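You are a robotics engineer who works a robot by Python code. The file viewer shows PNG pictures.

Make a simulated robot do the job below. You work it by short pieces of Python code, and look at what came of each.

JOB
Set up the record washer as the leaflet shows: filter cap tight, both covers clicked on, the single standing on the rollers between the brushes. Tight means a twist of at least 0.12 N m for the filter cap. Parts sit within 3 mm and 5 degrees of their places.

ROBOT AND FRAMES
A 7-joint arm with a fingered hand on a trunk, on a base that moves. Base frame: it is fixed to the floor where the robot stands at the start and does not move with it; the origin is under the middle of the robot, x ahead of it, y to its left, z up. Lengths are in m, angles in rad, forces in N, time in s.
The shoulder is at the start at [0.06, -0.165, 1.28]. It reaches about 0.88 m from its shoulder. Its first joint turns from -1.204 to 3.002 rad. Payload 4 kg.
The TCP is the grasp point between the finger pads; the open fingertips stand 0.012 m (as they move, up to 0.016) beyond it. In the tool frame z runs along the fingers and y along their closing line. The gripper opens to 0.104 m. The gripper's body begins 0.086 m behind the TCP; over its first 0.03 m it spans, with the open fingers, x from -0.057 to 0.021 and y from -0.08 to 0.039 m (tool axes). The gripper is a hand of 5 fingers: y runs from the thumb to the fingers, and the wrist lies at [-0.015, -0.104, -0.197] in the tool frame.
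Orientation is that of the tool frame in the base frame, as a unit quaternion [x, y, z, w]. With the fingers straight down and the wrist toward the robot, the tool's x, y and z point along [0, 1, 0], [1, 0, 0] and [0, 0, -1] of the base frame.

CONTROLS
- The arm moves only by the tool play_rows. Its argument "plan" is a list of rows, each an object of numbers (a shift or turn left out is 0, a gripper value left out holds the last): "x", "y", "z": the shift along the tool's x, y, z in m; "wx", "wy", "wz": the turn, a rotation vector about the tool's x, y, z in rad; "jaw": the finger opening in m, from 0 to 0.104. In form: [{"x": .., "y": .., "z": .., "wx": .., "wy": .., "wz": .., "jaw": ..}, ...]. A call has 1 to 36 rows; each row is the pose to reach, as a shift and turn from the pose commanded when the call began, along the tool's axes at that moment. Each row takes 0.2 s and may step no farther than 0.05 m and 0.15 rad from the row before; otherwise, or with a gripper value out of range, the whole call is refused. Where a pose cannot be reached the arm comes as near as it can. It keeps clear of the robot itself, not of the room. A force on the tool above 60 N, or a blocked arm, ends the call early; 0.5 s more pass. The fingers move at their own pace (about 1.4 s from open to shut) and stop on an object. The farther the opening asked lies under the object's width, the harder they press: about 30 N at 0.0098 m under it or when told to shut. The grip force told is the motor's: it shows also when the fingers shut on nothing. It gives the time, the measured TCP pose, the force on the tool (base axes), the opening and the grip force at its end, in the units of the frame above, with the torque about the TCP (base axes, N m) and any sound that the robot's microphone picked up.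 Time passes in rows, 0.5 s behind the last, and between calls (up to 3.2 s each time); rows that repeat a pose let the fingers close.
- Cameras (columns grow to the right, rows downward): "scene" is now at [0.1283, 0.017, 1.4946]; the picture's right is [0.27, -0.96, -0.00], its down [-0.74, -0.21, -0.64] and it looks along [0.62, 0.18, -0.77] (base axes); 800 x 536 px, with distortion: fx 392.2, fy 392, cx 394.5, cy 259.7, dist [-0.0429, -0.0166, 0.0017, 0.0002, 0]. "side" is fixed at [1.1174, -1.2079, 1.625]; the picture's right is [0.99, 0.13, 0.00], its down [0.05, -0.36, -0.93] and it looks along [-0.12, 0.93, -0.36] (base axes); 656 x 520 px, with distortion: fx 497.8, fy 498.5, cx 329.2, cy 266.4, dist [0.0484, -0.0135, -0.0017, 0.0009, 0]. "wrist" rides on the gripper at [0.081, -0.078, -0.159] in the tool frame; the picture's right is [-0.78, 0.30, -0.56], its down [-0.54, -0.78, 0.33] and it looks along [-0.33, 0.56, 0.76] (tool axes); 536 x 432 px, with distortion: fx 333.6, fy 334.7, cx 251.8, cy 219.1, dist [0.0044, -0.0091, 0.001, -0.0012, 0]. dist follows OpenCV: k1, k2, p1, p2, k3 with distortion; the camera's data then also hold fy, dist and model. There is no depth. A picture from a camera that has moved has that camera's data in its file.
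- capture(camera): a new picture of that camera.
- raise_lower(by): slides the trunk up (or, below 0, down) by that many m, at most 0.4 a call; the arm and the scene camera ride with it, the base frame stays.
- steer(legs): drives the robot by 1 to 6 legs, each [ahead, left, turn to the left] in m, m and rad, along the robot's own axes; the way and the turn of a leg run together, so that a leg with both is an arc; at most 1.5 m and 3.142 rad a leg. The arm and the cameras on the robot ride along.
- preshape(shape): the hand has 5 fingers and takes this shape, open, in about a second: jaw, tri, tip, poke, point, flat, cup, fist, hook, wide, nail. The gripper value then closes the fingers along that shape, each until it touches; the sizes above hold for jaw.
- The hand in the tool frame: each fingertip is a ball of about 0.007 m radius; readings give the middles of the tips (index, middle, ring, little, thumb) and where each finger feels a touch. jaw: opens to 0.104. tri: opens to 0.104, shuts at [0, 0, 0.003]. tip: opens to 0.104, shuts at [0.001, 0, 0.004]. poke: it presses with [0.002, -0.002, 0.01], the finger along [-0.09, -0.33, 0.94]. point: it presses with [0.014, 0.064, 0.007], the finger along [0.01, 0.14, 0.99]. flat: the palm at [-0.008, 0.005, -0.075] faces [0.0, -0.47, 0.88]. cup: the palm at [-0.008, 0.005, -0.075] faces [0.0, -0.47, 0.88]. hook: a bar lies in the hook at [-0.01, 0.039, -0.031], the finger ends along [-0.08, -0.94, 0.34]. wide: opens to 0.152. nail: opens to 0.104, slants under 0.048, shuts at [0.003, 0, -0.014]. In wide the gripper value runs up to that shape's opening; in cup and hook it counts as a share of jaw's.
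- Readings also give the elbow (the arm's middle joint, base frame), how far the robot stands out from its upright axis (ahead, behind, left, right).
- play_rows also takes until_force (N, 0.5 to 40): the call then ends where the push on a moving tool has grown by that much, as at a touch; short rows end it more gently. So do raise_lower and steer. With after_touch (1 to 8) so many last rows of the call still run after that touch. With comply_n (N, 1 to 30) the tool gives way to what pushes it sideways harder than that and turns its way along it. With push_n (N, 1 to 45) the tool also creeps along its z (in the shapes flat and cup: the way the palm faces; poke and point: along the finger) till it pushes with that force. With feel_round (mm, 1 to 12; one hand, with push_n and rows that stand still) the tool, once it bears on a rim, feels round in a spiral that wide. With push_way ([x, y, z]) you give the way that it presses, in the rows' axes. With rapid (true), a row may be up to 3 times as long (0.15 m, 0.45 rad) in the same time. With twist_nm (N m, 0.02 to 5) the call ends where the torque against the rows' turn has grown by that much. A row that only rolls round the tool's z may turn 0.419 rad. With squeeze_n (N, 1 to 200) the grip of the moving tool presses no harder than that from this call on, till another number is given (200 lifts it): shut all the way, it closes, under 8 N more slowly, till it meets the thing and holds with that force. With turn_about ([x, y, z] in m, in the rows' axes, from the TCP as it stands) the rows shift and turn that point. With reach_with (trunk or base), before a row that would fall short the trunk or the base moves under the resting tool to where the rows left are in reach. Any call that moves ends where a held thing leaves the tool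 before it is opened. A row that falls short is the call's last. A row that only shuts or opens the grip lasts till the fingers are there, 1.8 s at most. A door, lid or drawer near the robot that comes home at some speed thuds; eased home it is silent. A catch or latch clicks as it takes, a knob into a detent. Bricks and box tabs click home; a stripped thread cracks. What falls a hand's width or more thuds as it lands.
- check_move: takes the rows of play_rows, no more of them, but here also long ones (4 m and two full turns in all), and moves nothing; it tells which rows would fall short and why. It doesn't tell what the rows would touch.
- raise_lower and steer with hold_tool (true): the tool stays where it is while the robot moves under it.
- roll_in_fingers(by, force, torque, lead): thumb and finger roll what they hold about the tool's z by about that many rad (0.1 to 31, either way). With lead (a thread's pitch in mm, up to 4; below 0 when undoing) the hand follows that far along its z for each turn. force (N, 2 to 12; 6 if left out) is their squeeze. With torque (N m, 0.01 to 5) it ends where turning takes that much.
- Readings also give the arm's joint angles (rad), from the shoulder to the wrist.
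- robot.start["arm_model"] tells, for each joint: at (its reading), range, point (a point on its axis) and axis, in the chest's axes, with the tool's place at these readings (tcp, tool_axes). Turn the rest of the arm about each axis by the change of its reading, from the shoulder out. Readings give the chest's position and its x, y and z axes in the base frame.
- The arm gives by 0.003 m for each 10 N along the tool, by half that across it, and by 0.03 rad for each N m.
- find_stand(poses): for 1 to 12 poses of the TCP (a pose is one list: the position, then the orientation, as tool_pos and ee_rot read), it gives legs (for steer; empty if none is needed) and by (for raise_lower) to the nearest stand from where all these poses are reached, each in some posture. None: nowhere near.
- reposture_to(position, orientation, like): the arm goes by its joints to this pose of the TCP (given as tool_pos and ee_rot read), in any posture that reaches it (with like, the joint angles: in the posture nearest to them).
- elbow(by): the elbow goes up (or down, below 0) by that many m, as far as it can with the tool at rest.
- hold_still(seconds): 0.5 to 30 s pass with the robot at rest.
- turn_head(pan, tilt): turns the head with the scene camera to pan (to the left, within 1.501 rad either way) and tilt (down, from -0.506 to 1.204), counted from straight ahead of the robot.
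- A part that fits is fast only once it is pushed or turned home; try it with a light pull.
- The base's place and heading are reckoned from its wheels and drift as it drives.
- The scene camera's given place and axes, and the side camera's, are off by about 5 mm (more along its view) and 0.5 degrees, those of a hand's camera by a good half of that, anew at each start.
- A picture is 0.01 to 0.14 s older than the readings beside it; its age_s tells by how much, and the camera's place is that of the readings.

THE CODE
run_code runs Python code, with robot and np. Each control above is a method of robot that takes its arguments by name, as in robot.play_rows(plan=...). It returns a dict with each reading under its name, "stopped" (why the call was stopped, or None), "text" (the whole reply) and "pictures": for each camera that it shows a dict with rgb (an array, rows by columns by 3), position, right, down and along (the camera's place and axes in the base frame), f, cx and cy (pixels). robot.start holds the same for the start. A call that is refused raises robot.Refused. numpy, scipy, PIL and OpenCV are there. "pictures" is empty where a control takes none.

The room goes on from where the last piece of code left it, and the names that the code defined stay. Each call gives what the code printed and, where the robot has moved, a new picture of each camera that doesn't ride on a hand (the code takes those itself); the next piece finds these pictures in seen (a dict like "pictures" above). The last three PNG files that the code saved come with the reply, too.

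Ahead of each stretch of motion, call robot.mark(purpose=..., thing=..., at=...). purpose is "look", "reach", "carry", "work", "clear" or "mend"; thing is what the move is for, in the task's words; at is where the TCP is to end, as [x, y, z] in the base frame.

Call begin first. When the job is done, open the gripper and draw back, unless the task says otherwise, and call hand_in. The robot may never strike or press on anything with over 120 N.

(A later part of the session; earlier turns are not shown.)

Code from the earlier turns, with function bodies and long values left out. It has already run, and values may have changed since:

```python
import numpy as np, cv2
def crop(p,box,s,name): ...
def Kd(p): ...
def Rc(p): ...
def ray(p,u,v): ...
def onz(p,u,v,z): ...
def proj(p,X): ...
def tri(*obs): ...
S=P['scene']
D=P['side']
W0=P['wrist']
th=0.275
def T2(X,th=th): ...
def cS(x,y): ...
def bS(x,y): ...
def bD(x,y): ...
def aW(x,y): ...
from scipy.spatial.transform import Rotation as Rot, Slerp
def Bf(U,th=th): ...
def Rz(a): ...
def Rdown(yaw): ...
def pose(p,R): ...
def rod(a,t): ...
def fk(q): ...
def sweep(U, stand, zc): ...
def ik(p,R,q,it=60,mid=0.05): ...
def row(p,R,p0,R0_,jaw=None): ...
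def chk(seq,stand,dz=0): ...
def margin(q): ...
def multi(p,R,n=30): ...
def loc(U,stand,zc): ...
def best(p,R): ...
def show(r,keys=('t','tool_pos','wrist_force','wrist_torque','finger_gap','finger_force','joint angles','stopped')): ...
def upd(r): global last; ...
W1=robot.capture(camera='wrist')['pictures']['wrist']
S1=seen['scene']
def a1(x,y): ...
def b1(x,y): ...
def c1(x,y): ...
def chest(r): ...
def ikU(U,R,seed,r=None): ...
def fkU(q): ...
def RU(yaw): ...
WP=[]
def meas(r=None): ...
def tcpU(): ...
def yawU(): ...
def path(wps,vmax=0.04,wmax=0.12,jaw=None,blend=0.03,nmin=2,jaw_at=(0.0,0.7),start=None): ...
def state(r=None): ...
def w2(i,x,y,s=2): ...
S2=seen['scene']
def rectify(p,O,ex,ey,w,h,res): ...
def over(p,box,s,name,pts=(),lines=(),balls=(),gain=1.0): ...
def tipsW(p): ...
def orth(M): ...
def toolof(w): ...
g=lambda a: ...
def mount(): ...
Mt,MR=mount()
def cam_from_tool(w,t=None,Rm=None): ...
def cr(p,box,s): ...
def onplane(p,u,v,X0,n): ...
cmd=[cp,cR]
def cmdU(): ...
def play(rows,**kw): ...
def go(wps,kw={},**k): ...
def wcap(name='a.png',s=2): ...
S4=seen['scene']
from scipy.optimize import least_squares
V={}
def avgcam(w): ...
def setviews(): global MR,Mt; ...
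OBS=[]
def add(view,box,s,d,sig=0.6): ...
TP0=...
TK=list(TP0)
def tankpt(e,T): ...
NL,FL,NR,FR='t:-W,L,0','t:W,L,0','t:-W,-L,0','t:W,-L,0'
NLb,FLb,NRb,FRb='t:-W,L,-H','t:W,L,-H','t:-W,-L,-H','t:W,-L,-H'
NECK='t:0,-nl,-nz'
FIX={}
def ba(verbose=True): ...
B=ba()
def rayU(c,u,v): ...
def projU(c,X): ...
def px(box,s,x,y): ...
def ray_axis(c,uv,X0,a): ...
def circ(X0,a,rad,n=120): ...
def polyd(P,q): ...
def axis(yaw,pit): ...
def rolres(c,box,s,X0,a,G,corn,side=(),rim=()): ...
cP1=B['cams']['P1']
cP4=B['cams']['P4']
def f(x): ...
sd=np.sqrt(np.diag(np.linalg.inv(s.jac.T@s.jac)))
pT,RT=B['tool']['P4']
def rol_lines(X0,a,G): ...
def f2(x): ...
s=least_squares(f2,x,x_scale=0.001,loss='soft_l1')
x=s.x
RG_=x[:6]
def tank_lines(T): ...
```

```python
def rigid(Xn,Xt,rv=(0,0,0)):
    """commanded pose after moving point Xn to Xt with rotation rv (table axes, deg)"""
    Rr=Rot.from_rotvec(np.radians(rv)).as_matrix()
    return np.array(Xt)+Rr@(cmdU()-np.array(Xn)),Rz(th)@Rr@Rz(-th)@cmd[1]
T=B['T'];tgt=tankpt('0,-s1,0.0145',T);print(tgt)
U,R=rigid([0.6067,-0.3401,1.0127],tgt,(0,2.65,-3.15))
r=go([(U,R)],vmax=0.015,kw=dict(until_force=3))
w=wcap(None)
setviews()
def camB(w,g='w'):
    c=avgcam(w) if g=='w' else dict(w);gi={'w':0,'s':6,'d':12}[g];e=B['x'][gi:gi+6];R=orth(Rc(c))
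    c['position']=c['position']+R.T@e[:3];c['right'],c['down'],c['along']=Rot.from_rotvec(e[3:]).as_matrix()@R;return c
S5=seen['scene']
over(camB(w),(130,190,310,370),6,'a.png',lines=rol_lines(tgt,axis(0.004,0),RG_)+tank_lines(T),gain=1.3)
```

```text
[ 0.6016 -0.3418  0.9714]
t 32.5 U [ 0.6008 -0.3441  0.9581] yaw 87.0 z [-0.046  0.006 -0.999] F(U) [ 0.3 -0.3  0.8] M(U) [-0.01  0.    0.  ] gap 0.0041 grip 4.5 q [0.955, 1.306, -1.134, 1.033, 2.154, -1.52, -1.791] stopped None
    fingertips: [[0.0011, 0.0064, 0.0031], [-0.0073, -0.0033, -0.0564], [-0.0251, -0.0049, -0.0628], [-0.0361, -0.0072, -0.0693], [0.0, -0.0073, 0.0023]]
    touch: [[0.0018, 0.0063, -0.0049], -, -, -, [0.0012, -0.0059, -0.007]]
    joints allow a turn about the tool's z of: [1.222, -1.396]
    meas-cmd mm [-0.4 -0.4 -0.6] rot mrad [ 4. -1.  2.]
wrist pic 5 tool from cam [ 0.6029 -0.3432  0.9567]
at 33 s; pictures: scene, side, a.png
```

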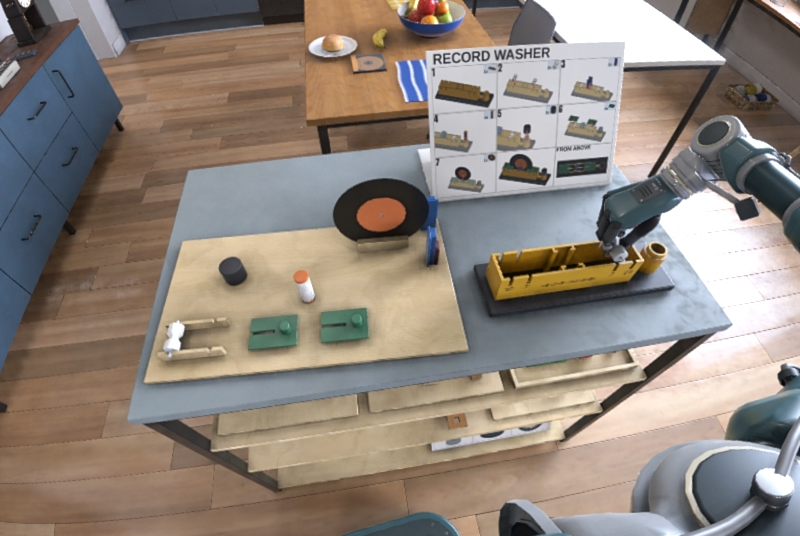

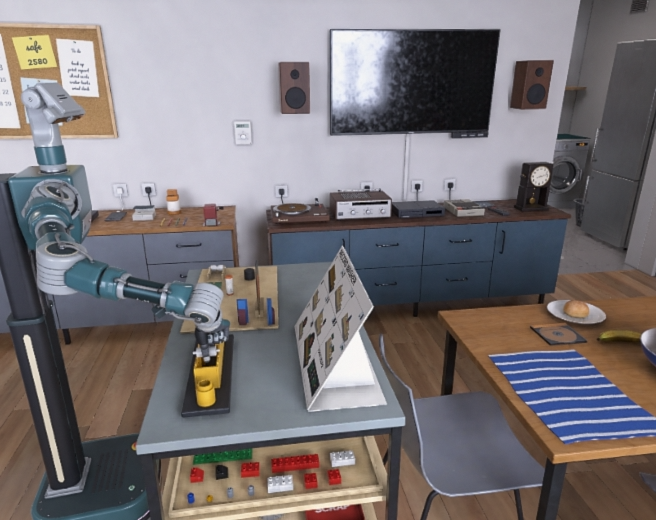

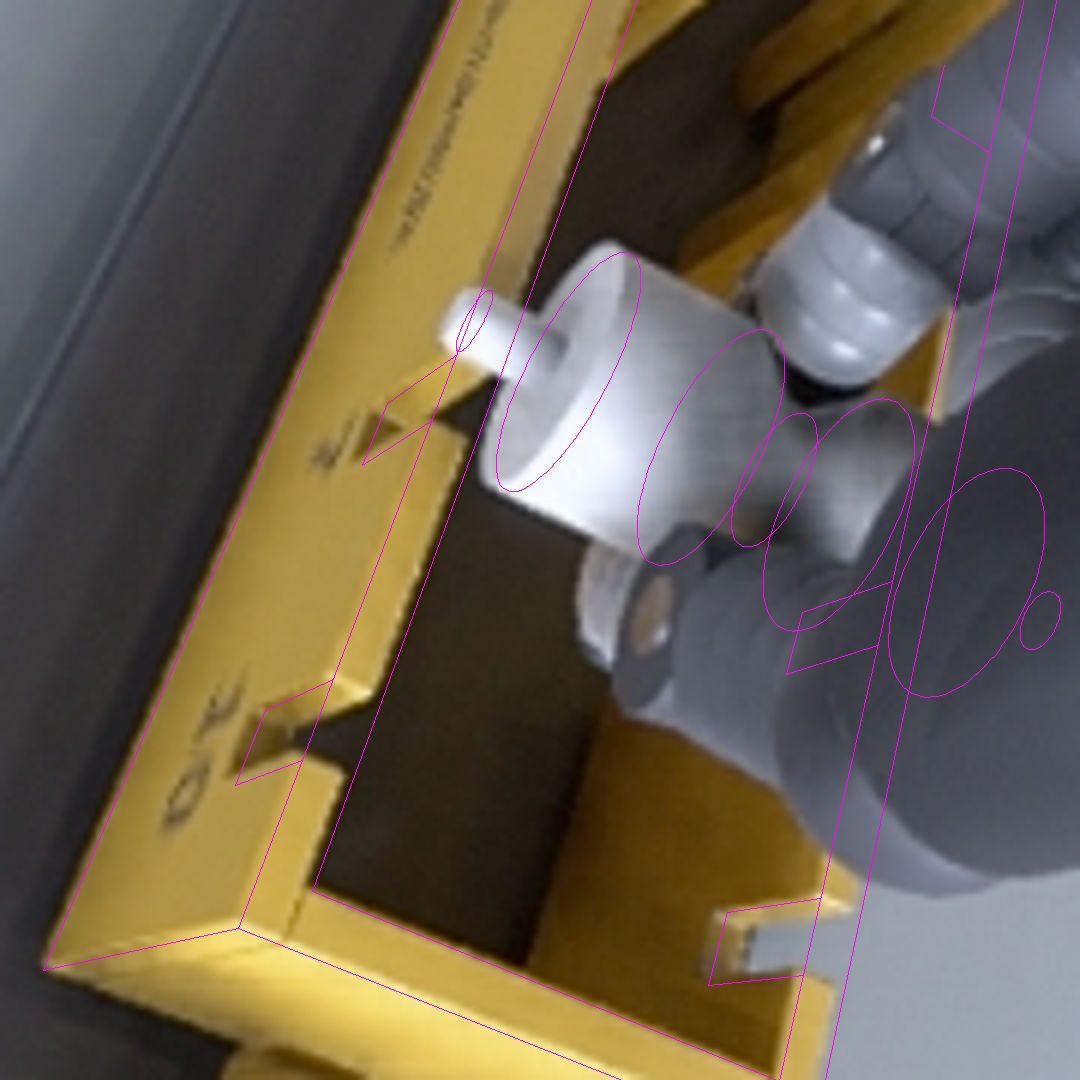

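```python
add('P5',(130,190),6,{NRb:(42,970),NR:(238,928),'t:-W+t,-L+t,0':(311,885),'t:-W,-s2+sw,0':(331,680),'t:-W+t,-s2+sw,0':(371,694),'t:-W,-s2-sw,0':(301,757),'t:-W+t,-s2-sw,0':(345,773),'t:-W,-s1-sw,0':(431,418),'t:-W+t,-s1-sw,0':(467,436),'t:W-t,-s2+sw,0':(817,897),'t:W,-s2+sw,0':(853,911),'t:W-t,-s2-sw,0':(797,975),'t:W,-s2-sw,0':(836,991),'t:W-t,-s2+sw,-sd':(724,912),'t:W-t,-s2-sw,-sd':(706,985)},0.5)
over(WP[5],(170,20,340,190),6,'a.png',gain=1.3)
over(camB(S5,'s'),(585,215,675,290),12,'b.png',gain=1.3)
over(seen['side'],(180,325,235,385),16,'c.png')
```

```text
at 33 s; pictures: a.png, b.png, c.png
```

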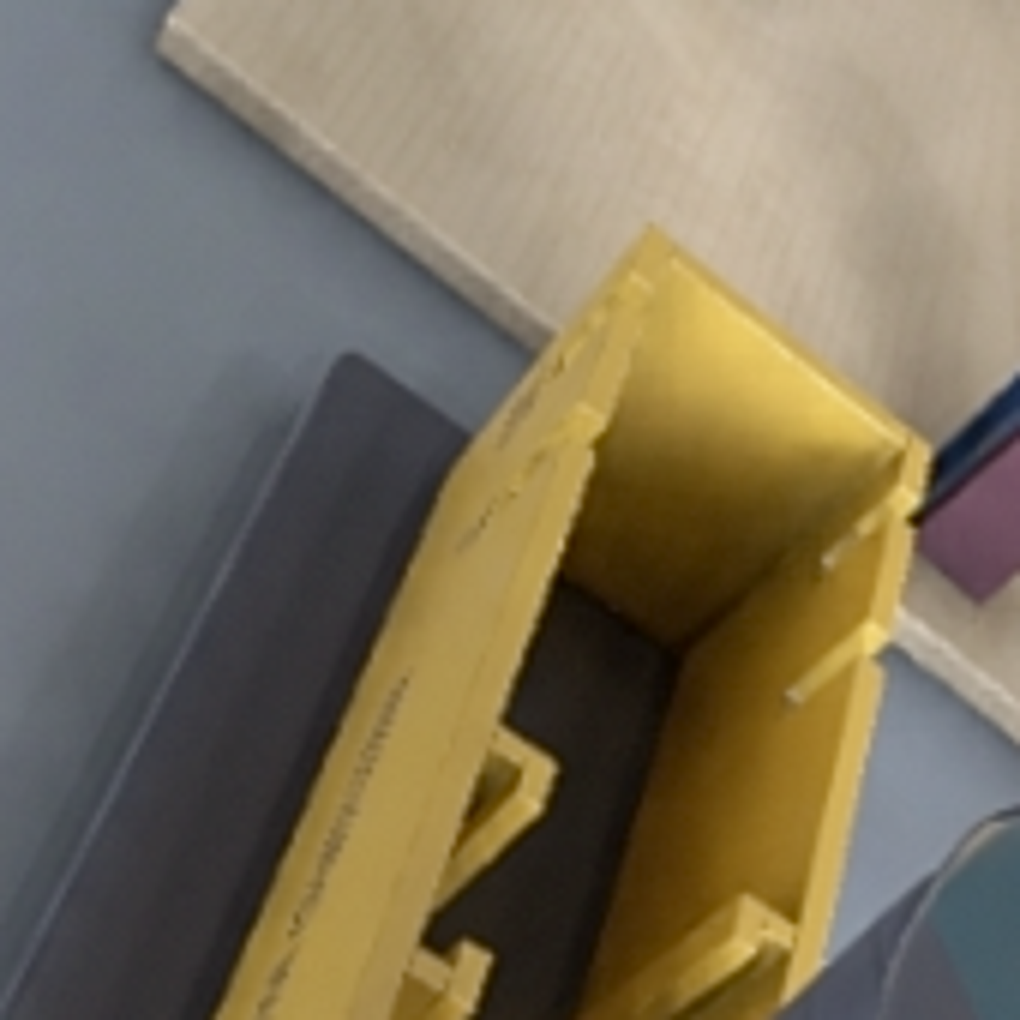

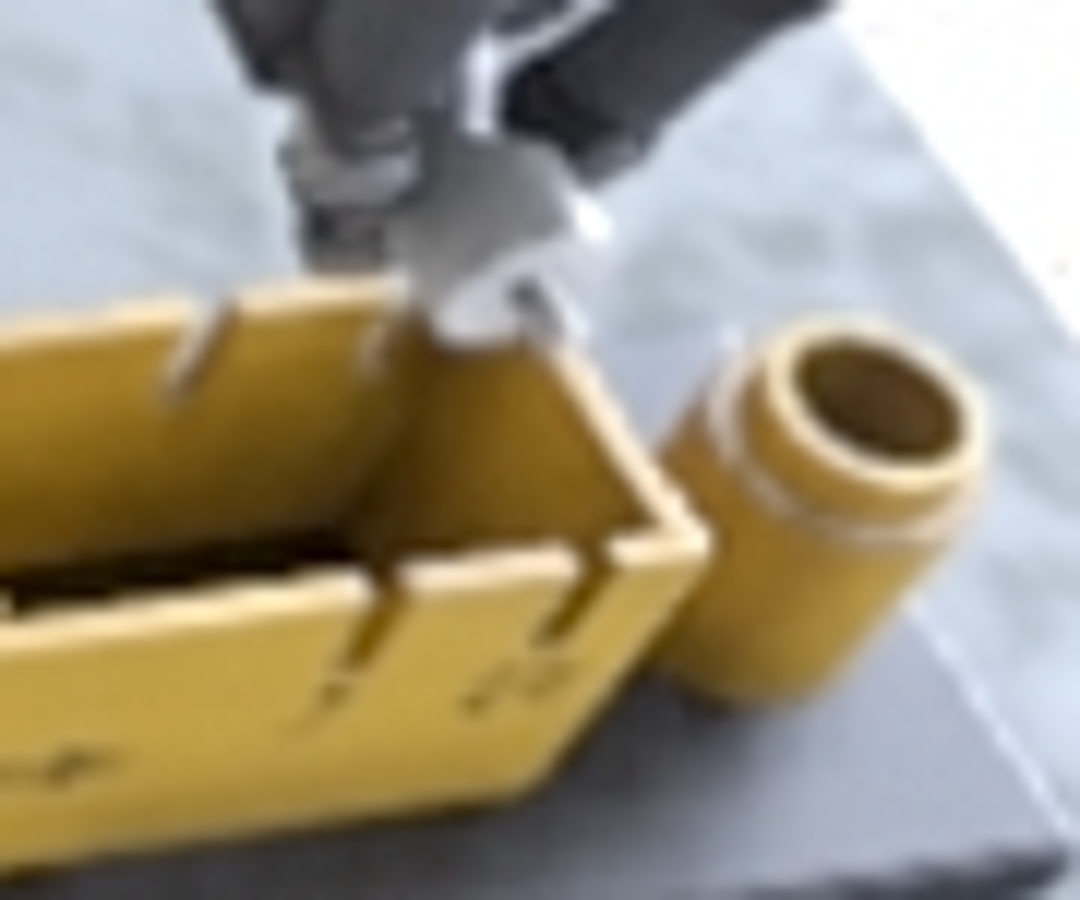

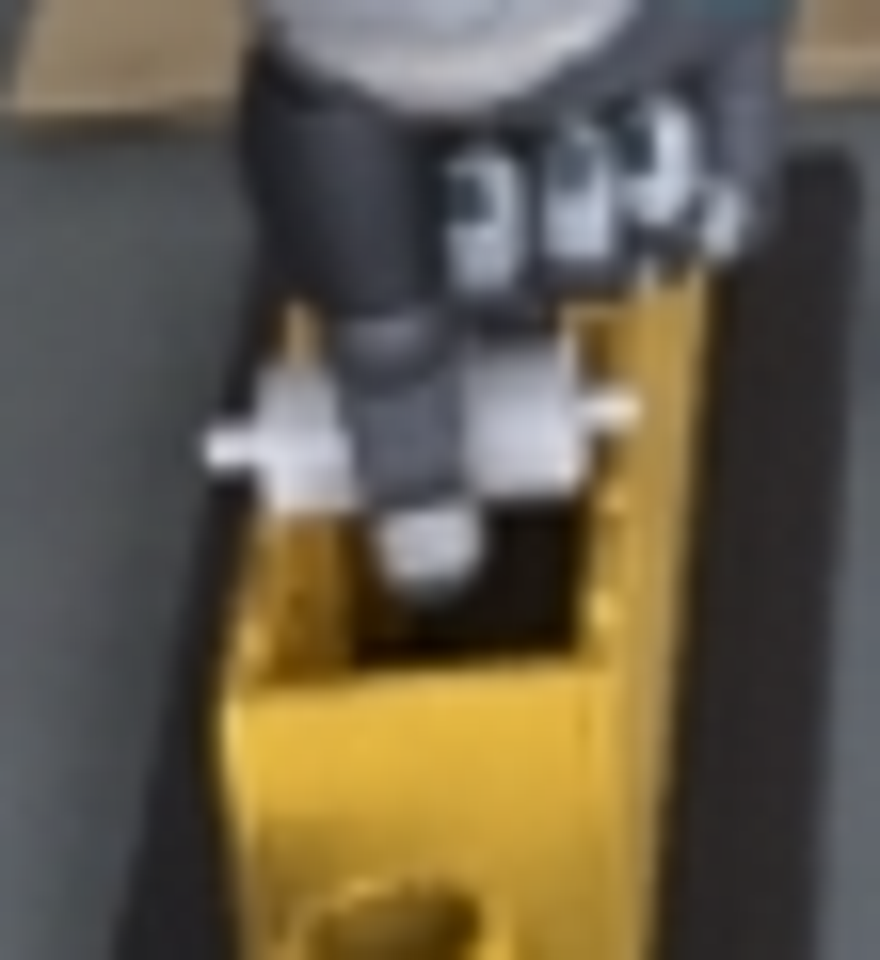

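```python
S5=seen['scene'];D5=seen['side'];V['S5']=(S5,'s',0)
add('P5',(170,20),6,{NL:(653,225),FL:(932,447),NLb:(448,472),'t:W-t,L-t,-H':(680,655),'b:NR':(170,17),'t:-W+t+cd,c1,0':(559,768),'t:W-t-cd,c1,0':(745,893),'t:-W+t+cd,-c2,0':(492,953),'t:-W,s1+sw,0':(580,402),'t:W,s1+sw,0':(890,637)},0.6)
for o in list(OBS):
    if o[0]=='S1' and o[1].startswith('t:') and o[1] not in(FR,'t:W-t/2,-s1,0'):
        # carry points over by local picture shift
        u,v=int(round(o[2])),int(round(o[3]))
        for nm,pic in(('S4',S4),('S5',S5)):
            a=g(S1['rgb']);b=g(pic['rgb'])
            p1,st_,er=cv2.calcOpticalFlowPyrLK(a.astype(np.uint8),b.astype(np.uint8),np.float32([[o[2:4]]]),None,winSize=(11,11),maxLevel=1)
            if er[0,0]<12: OBS.append((nm,o[1],float(p1[0,0,0]),float(p1[0,0,1]),0.6))
B=ba();T=B['T']
def carry(Xa,va,vb):
    # a point fixed to the hand, from view va to view vb
    ca,cb=B['cams'][va],B['cams'][vb];return T2(cb['position']+orth(Rc(cb)).T@(orth(Rc(ca))@(Bf(Xa)-ca['position'])))
Xh=carry([0.6067,-0.3401,1.0127],'P4','P5') if False else None
```

```text
wrist [-0.1343  1.3755 -5.4168 -2.0053 -2.8942  1.8349] +- [0.7321 0.7023 1.3764 1.5018 1.4891 1.3844]
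scene [ 5.5445  7.525  -2.3297 -7.8116  5.7039 -4.3597] side [-3.1612  1.0163 -3.1703  1.2564  0.8291  4.6368] odo [-1.4259 -0.3672 -0.506 ]
{'cu': (np.float64(0.6012), np.float64(0.7)), 'cv': (np.float64(-0.2627), np.float64(0.7)), 'zt': (np.float64(0.957), np.float64(1.3)), 'yaw': (np.float64(0.0038), np.float64(1.5)), 'L': (np.float64(0.1298), np.float64(0.3)), 'W': (np.float64(0.0286), np.float64(0.1)), 't': (np.float64(0.0046), np.float64(0.1)), 'H': (np.float64(0.0605), np.float64(0.4)), 's1': (np.float64(0.0792), np.float64(0.2)), 's2': (np.float64(0.1122), np.float64(0.2)), 'sw': (np.float64(0.0036), np.float64(0.1)), 'sd': (np.float64(0.017), np.float64(0.4)), 'c1': (np.float64(0.0198), np.float64(0.3)), 'cd': (np.float64(0.0089), np.float64(0.2)), 'c2': (np.float64(0.0119), np.float64(0.4)), 'zb': (np.float64(0.8876), np.float64(1.5)), 'nl': (np.float64(0.1783), np.float64(0.7)), 'nz': (np.float64(0.0088), np.float64(0.7))}
b:FL [0.8128 0.4545 0.8877]; b:FR [ 0.7904 -0.0771  0.8876]; b:NL [0.5131 0.4641 0.8876]; b:NR [ 0.4923 -0.0638  0.8876]; c1FL [0.5948 0.1729 0.898 ]; c1FR [0.5916 0.0932 0.897 ]; c1NL [0.5363 0.1747 0.8982]; c1NR [0.5348 0.0957 0.8956]; c2FL [0.5989 0.2918 0.8992]; c2FR [0.5953 0.2131 0.8981]; c2NL [0.5418 0.2942 0.8981]; c2NR [0.5394 0.2155 0.8967]; cap [0.7014 0.33   0.9249]; filt [0.632  0.1952 0.9578]; knob1 [0.5633 0.1117 0.9146]; knob2 [0.5668 0.2314 0.915 ]; leafTL [ 1.5799 -0.1953  0.895 ]; leafTR [ 1.5607 -1.0656  0.8976]; pin1 [0.5417 0.3528 0.9086]; pin2 [0.5448 0.4181 0.9079]; rail [0.5437 0.3348 0.8864]; rec [0.7334 0.0465 0.9758]; tabFL [1.0549 0.4888 0.8814]; tabNL [0.4574 0.4836 0.8783]; tabNR [ 0.4638 -0.5522  0.8799]; 
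W0 rms 0.28 jit [-0.   0.1 -0.1 -0.   0.  -0. ] []
W1 rms 0.32 jit [-0.1 -0.  -0.1 -0.1  0.2  0.1] []
P0 rms 0.32 jit [ 0.3  0.3 -0.3  0.2 -0.1  0.3] []
P1 rms 0.29 jit [-0.3 -0.2  0.1 -0.1  0.2 -0. ] []
P2 rms 0.13 jit [ 0.3 -0.3  0.1 -0.1 -0.1  0. ] []
P3 rms 1.81 jit [ 0.   0.5 -0.1  0.2  0.   0.1] [('rolP3', [-4.2, -1.5])]
P4 rms 0.43 jit [-0.2  0.   0.9  0.3  0.2 -0. ] [('t:W-t,-s1-sw,-sd', [-0.3, 1.3])]
S rms 0.37 jit [ 0.1 -0.1  0.1 -0.3 -0.3  0.2] [('t:-W,L,0', [0.1, 1.3])]
S1 rms 0.32 jit [-0.   0.1 -0.2 -0.3  0.2 -0.1] [('b:NR', [-0.0, -1.5])]
S2 rms 0.13 jit [-0.1 -0.1 -0.1 -0.2  0.2 -0.2] []
S4 rms 0.28 jit [ 0.1  0.2  0.1  0.3  0.  -0. ] []
D rms 0.44 jit [-0.   0.  -0.   0.   0.   0.1] [('t:W,-L,0', [-1.4, -0.2])]
P5 rms 0.43 jit [ 0.4  0.1 -0.5 -0.4 -0.7 -0.3] []
S5 rms 0.31 jit [ 0.1  0.2  0.   0.3 -0.  -0.1] []
at 33 s; pictures: none, as the robot has not moved
```

```python
cP5=B['cams']['P5']
def f5(x):
    X0=x[:3];a=axis(x[3],x[4]);G=RG_
    o=rolres(cP5,(185,205),8,X0,a,G,[('e',378,203),('e',205,525),('c',560,300),('w',625,422),('C',735,408),('p',195,258),('p',143,340)],[(815,445),(415,620),(470,250),(310,572)],[(392,250),(365,345),(310,440),(255,500),(200,485),(215,420),(300,255),(340,212)])
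    e=projU(B['cams']['D'],[X0-a*G[5],X0+a*G[5]])-np.array([px((180,325),16,200,450),px((180,325),16,640,405)])
    o+=list((e[0]-e[1])/0.5)+list(e.mean(0)/0.7)
    return np.array(o)
s=least_squares(f5,[0.601,-0.342,0.971,0,0],x_scale=0.001,loss='soft_l1');x5=s.x
print(x5[:3],np.degrees(x5[3:]),s.fun[-4:],'target',tankpt('0,-s1,0',T))
a=g(WP[4]['rgb']).astype(np.uint8);b=g(WP[5]['rgb']).astype(np.uint8)
print('roller shift in picture',cv2.calcOpticalFlowPyrLK(a,b,np.float32([[[224,248]],[[228,258]]]),None,winSize=(9,9),maxLevel=0)[0].ravel())
over(B['cams']['S5'],(585,215,675,290),12,'b.png',lines=rol_lines(x5[:3],axis(*x5[3:]),RG_)+tank_lines(T),gain=1.3)
over(cP5,(130,190,310,370),6,'a.png',lines=rol_lines(x5[:3],axis(*x5[3:]),RG_)+tank_lines(T),gain=1.3)
c=dict(B['cams']['D']);c['rgb']=D5['rgb'];over(c,(180,325,235,385),16,'c.png',lines=rol_lines(x5[:3],axis(*x5[3:]),RG_)+tank_lines(T)[:2])
```

```text
[ 0.5993 -0.3428  0.9739] [0.5219 0.124 ] [ 1.6469 -1.3926  0.0289 -0.0081] target [ 0.6015 -0.3419  0.957 ]
roller shift in picture [223.8366 247.2479 228.1857 257.1973]
at 33 s; pictures: b.png, a.png, c.png
```

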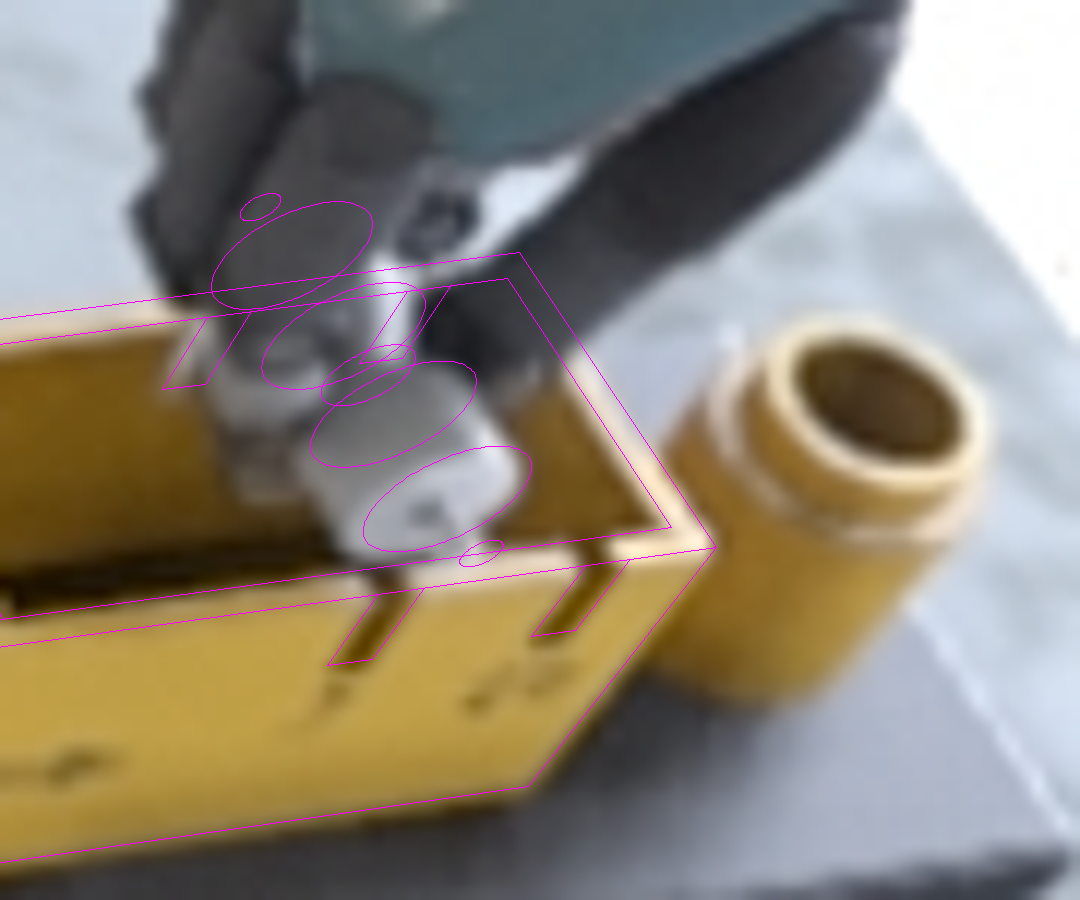

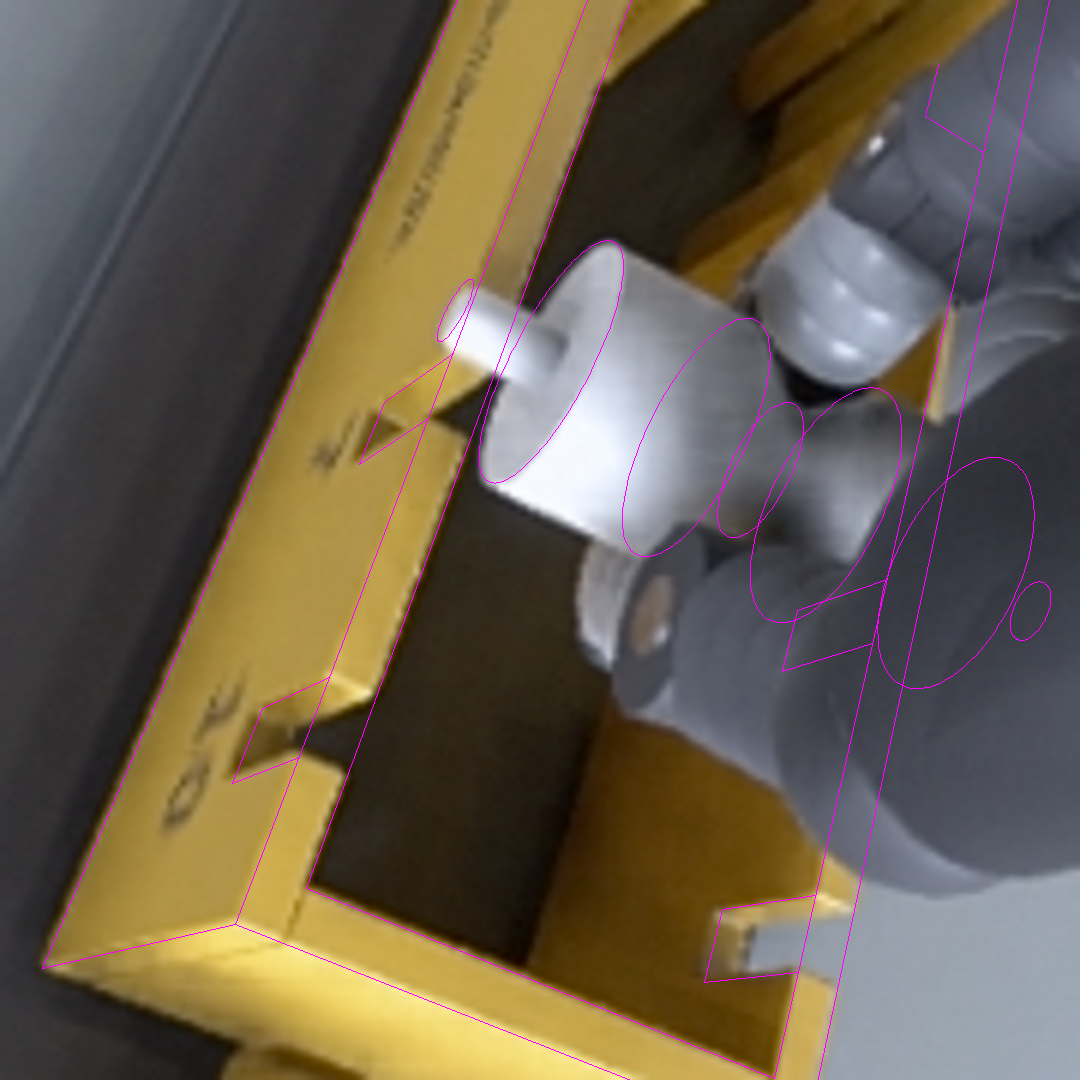

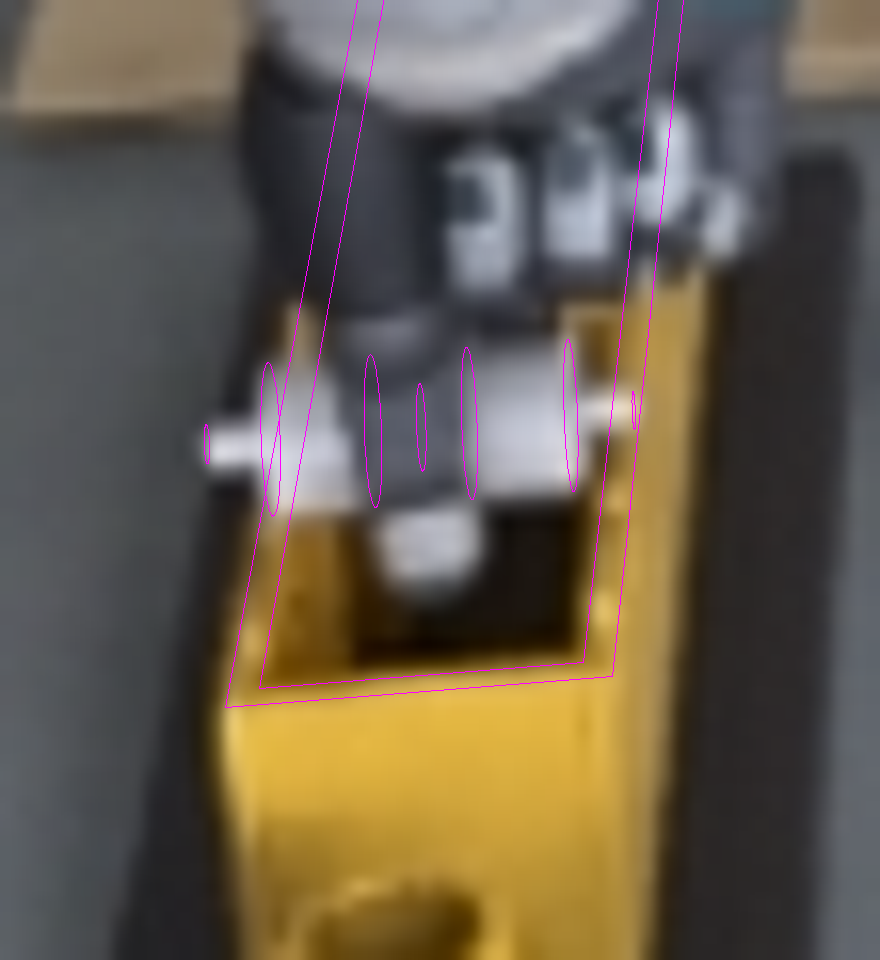

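```python
c0=cmdU()+[0.0017,0.0003,0]
r=go([(c0+[0,0,-0.002],None),(c0+[0,0,-0.033],None)],vmax=0.004,blend=0.001,kw=dict(until_force=3))
w=wcap(None)
over(camB(w),(130,190,310,370),6,'a.png',gain=1.3)
```

```text
t 35.5 U [ 0.6033 -0.3436  0.927 ] yaw 87.1 z [-0.046  0.005 -0.999] F(U) [-0.7  0.4  0.8] M(U) [-0.02 -0.   -0.02] gap 0.0022 grip 8.4 q [0.906, 1.258, -1.134, 0.97, 2.154, -1.485, -1.845] stopped stopped in row 11: the force on the tool changed by as much as was asked; the commanded pose now lies on the row's line, as far along as the tool got
    fingertips: [[0.0018, 0.0045, 0.0018], [-0.0075, -0.003, -0.0583], [-0.025, -0.0048, -0.0656], [-0.0369, -0.006, -0.0702], [0.0008, -0.0056, 0.0024]]
    touch: [[0.0022, 0.0104, -0.0132], [-0.0105, 0.0242, -0.0323], [-0.026, 0.0072, -0.0395], -, -]
    joints allow a turn about the tool's z of: [1.222, -1.396]
    stopped in row 11: the force on the tool changed by as much as was asked; the commanded pose now lies on the row's line, as far along as the tool got
    meas-cmd mm [0. 0. 0.] rot mrad [0. 0. 0.]
wrist pic 6 tool from cam [ 0.6031 -0.3434  0.9248]
at 36 s; pictures: scene, side, a.png
```

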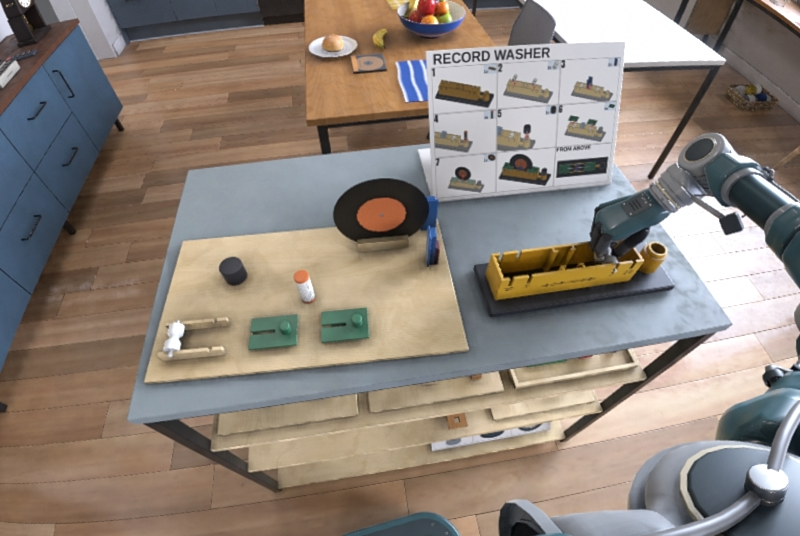

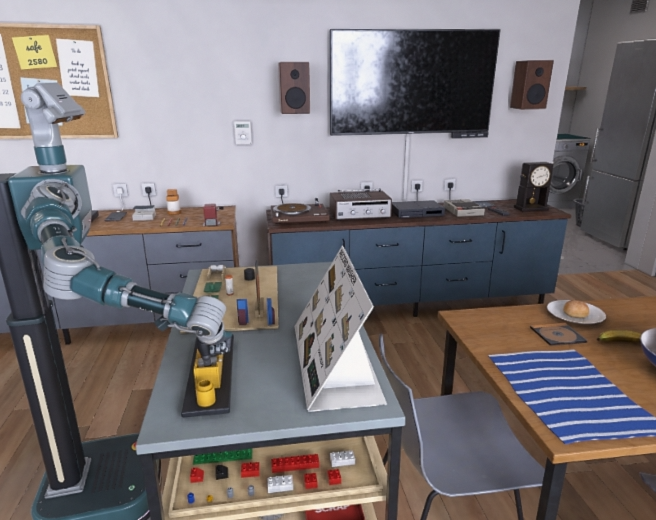

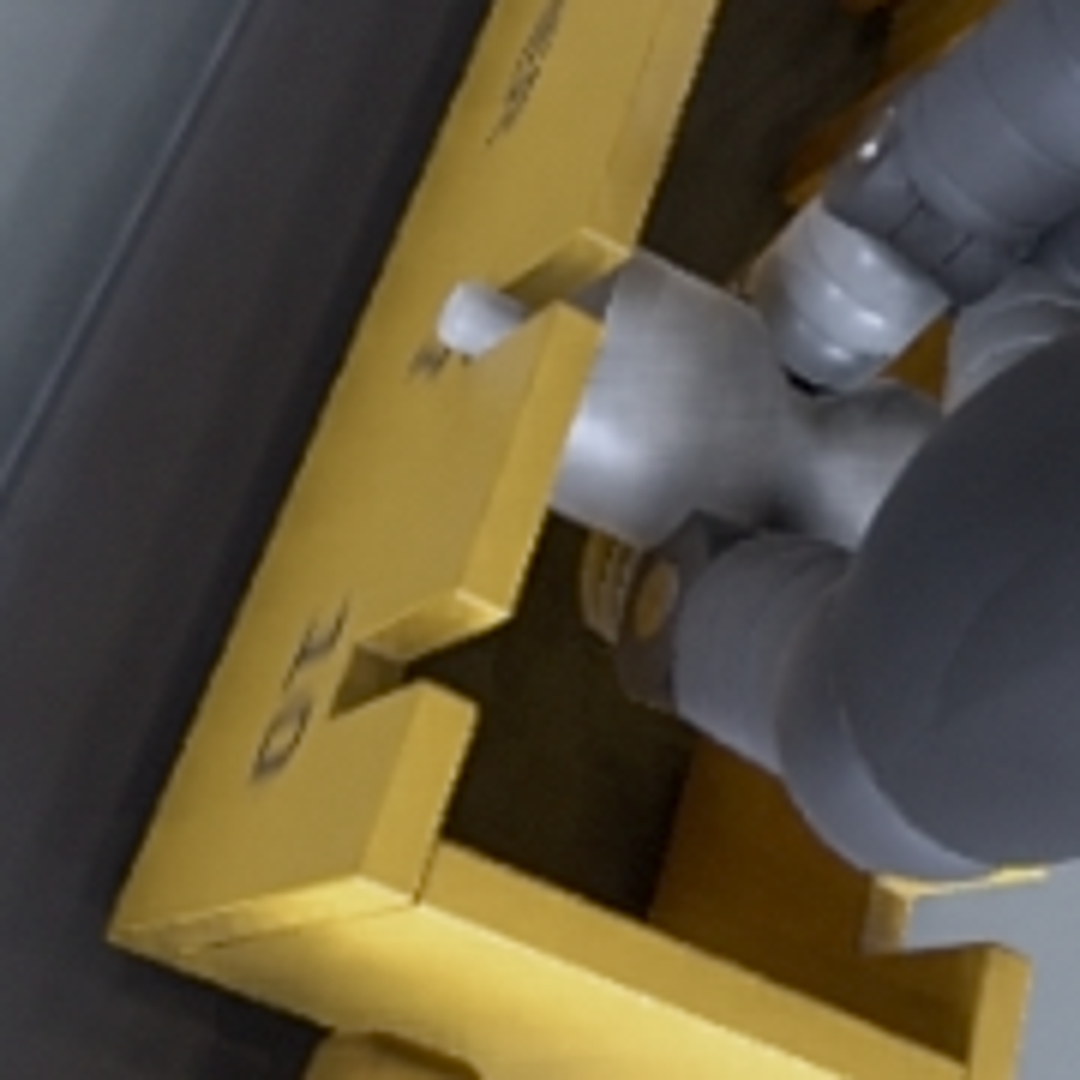

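```python
pT,RT=B['tool']['P5'];c=B['cams']['S5']
for x,y in [(570,355),(650,285),(760,210),(860,120),(905,20),(440,300),(500,265),(620,165),(215,430),(135,215),(140,90)]:
    print((x,y),RT.T@(onplane(c,*px((585,215),12,x,y),pT,RT[:,0])-pT))
S6=seen['scene']
over(camB(S6,'s'),(575,205,675,290),11,'b.png',gain=1.5)
over(seen['side'],(180,325,235,395),14,'c.png')
```

```text
(570, 355) [ 0.     -0.0337 -0.0125]
(650, 285) [ 0.     -0.0394 -0.0267]
(760, 210) [-0.     -0.0493 -0.0411]
(860, 120) [ 0.     -0.0558 -0.0584]
(905, 20) [-0.     -0.0524 -0.0778]
(440, 300) [-0.     -0.0068 -0.027 ]
(500, 265) [ 0.     -0.013  -0.0336]
(620, 165) [ 0.     -0.0222 -0.0528]
(215, 430) [ 0.      0.0171 -0.0018]
(135, 215) [ 0.      0.0485 -0.05  ]
(140, 90) [ 0.      0.0576 -0.0748]
at 36 s; pictures: b.png, c.png
```

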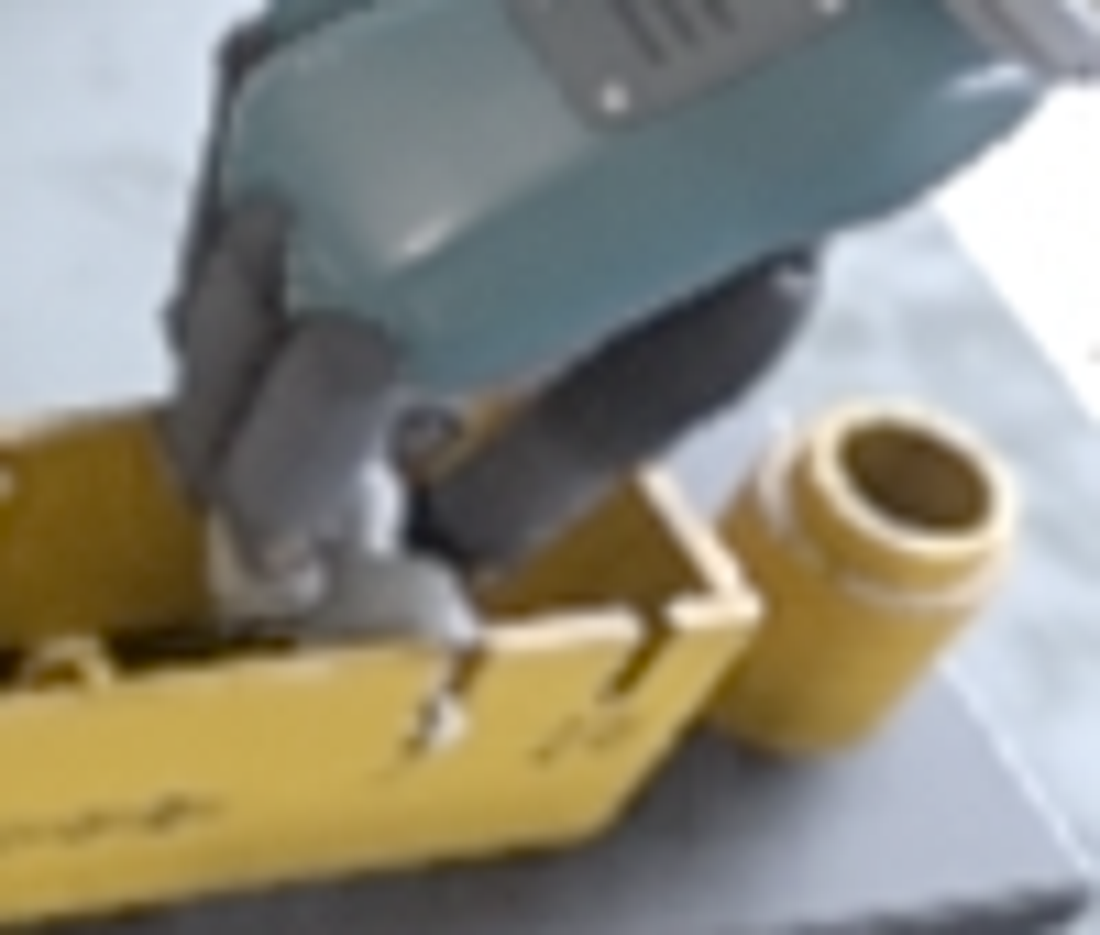

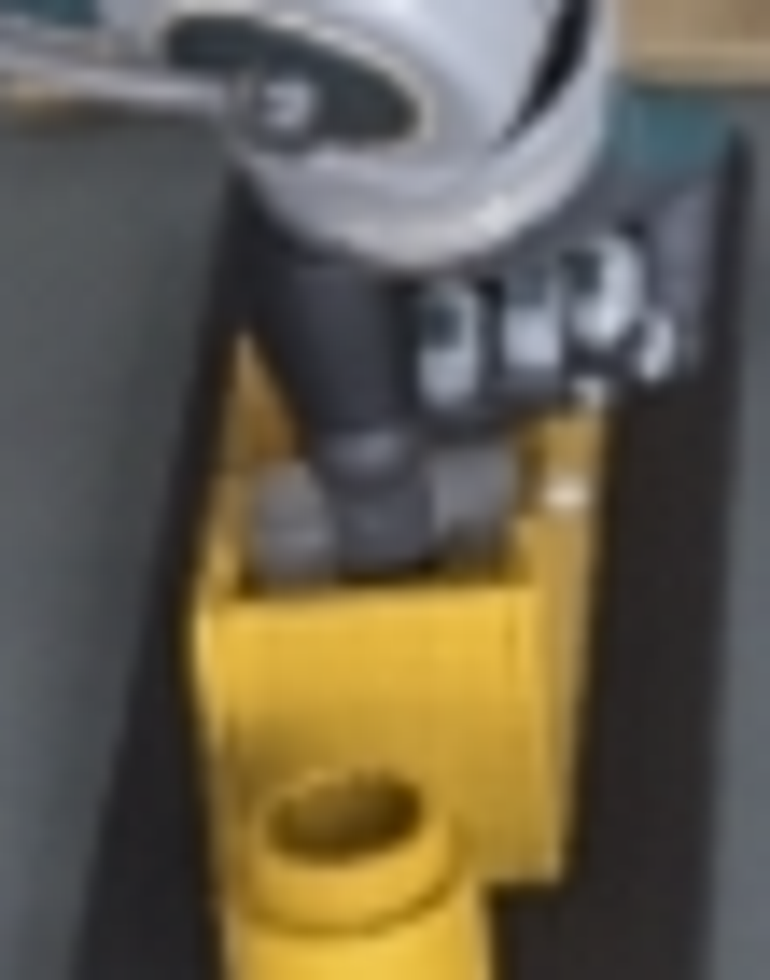

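```python
def rowsU(lst):
    return [row(Bf(U),R if R is not None else cmd[1],cmd[0],cmd[1],j) for U,R,j in lst]
c0=cmdU()
robot.mark(purpose='clear',thing='first roller',at=list(Bf(c0+[0,0,0.05])))
r=play(rowsU([(c0+[0,0.0005,0.001],None,0.021),(c0+[0,0.0015,0.003],None,0.021),(c0+[0,0.002,0.005],None,0.021),(c0+[0,0.002,0.010],None,0.023),(c0+[0,0.002,0.018],None,0.024),(c0+[0,0.002,0.032],None,0.026),(c0+[0,0.002,0.05],None,0.028)]))
w=wcap(None)
over(camB(w),(90,190,310,410),5,'a.png',gain=1.3,lines=rol_lines(tankpt('0,-s1,-sd+0.003',T),axis(0.004,0),RG_))
```

```text
t 37.4 U [ 0.6033 -0.3409  0.9763] yaw 86.9 z [-0.046  0.006 -0.999] F(U) [-0.1  0.7 -0.5] M(U) [-0.01  0.01  0.01] gap 0.028 grip 0.0 q [0.962, 1.321, -1.093, 1.066, 2.133, -1.546, -1.747] stopped None
    fingertips: [[0.0003, 0.0198, 0.0043], [-0.0097, -0.0022, -0.0491], [-0.0233, -0.0086, -0.0576], [-0.0365, -0.0086, -0.0633], [0.0004, -0.0219, 0.0033]]
    joints allow a turn about the tool's z of: [1.396, -1.396]
    meas-cmd mm [ 0.   0.7 -0.7] rot mrad [-0. -0. -4.]
wrist pic 7 tool from cam [ 0.6022 -0.3423  0.9759]
at 37 s; pictures: scene, side, a.png
```

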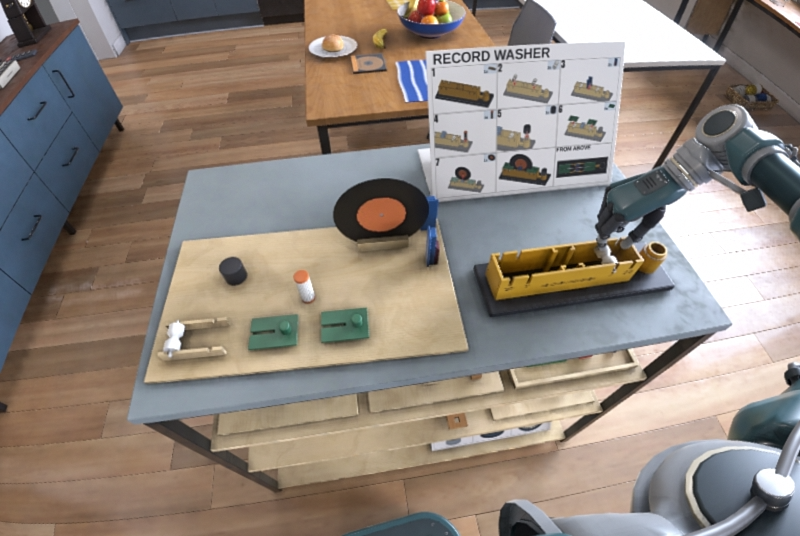

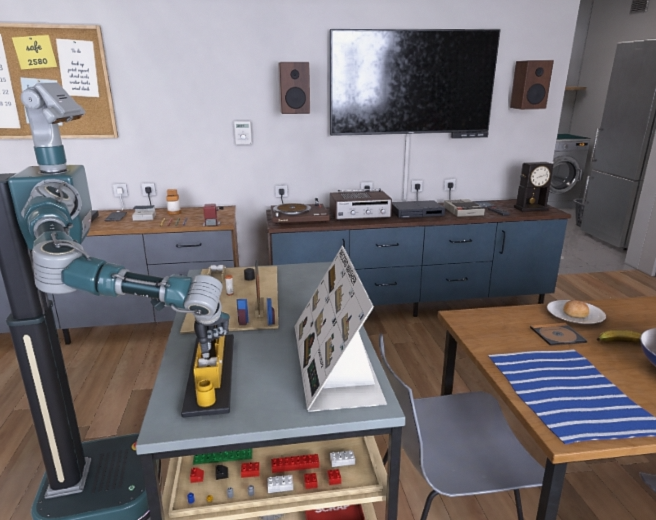

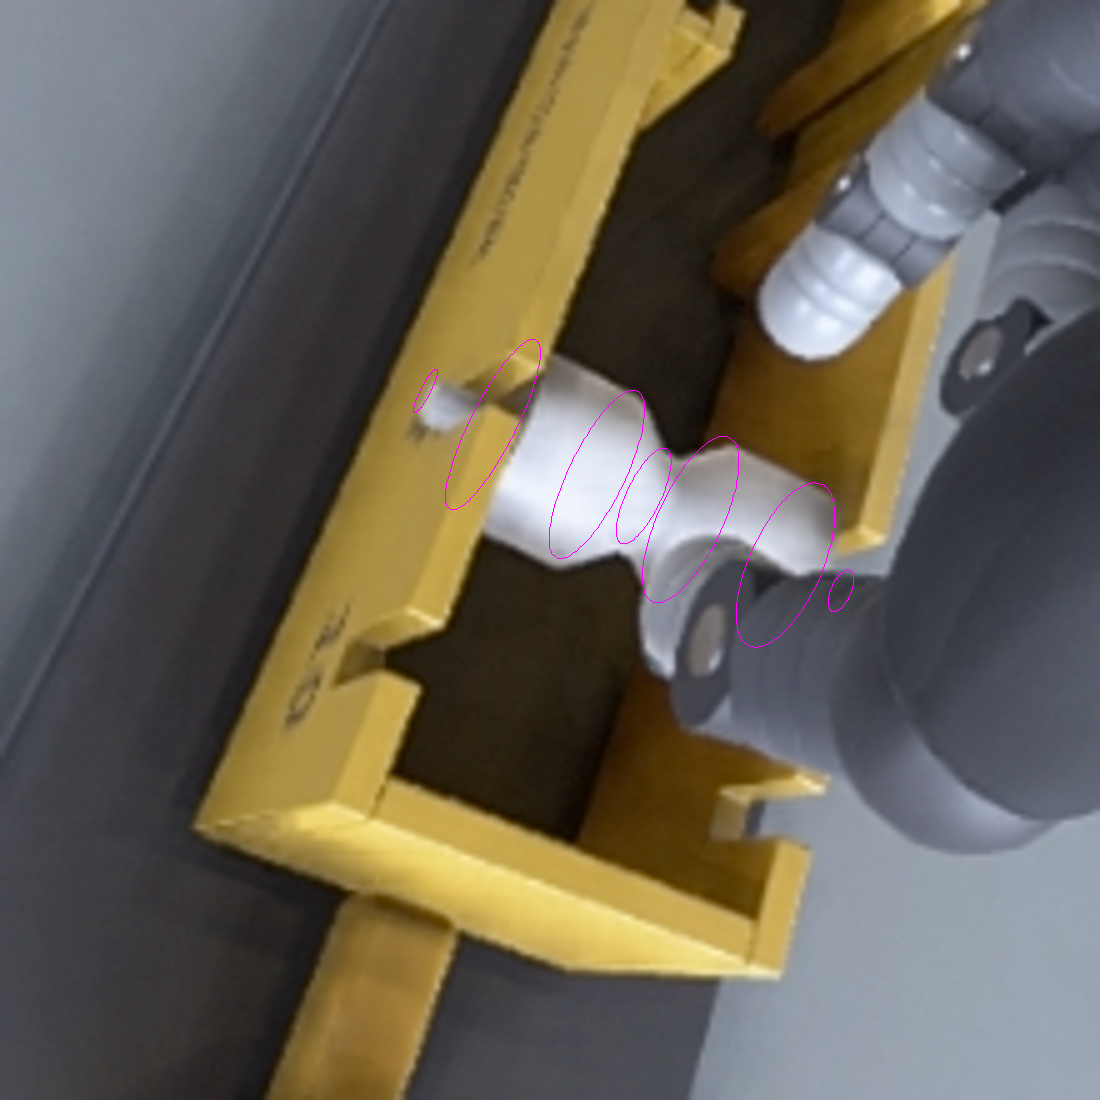

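```python
robot.mark(purpose='reach',thing='second roller',at=list(Bf([0.575,0.4168,0.9055])))
c0=cmdU()
r=go([([0.6,-0.32,1.02],RU(88)),([0.575,0.4168,1.01],RU(88.2)),([0.575,0.4168,0.935],RU(88.2))],blend=0.04,jaw=0.03)
w=wcap(None)
over(camB(w),(130,190,310,370),6,'a.png',gain=1.3,lines=rol_lines(np.array([0.5758,0.4167,0.9082]),axis(-0.03,0),RG_))
```

```text
t 42.5 U [0.5782 0.4185 0.9324] yaw 87.9 z [-0.005 -0.003 -1.   ] F(U) [-0.2 -1.   0.8] M(U) [-0.03  0.02  0.02] gap 0.0306 grip 0.1 q [1.129, -0.019, -1.421, 1.248, 1.25, -0.944, -0.246] stopped None
    fingertips: [[0.0004, 0.0225, 0.0034], [-0.0096, -0.0042, -0.0475], [-0.0237, -0.0071, -0.0558], [-0.0357, -0.0083, -0.0618], [0.0004, -0.0219, 0.0033]]
    joints allow a turn about the tool's z of: [1.92, -0.873]
    meas-cmd mm [ 3.2  1.7 -2.6] rot mrad [-3.  5. -5.]
wrist pic 8 tool from cam [0.5782 0.4183 0.9315]
at 43 s; pictures: scene, side, a.png
```

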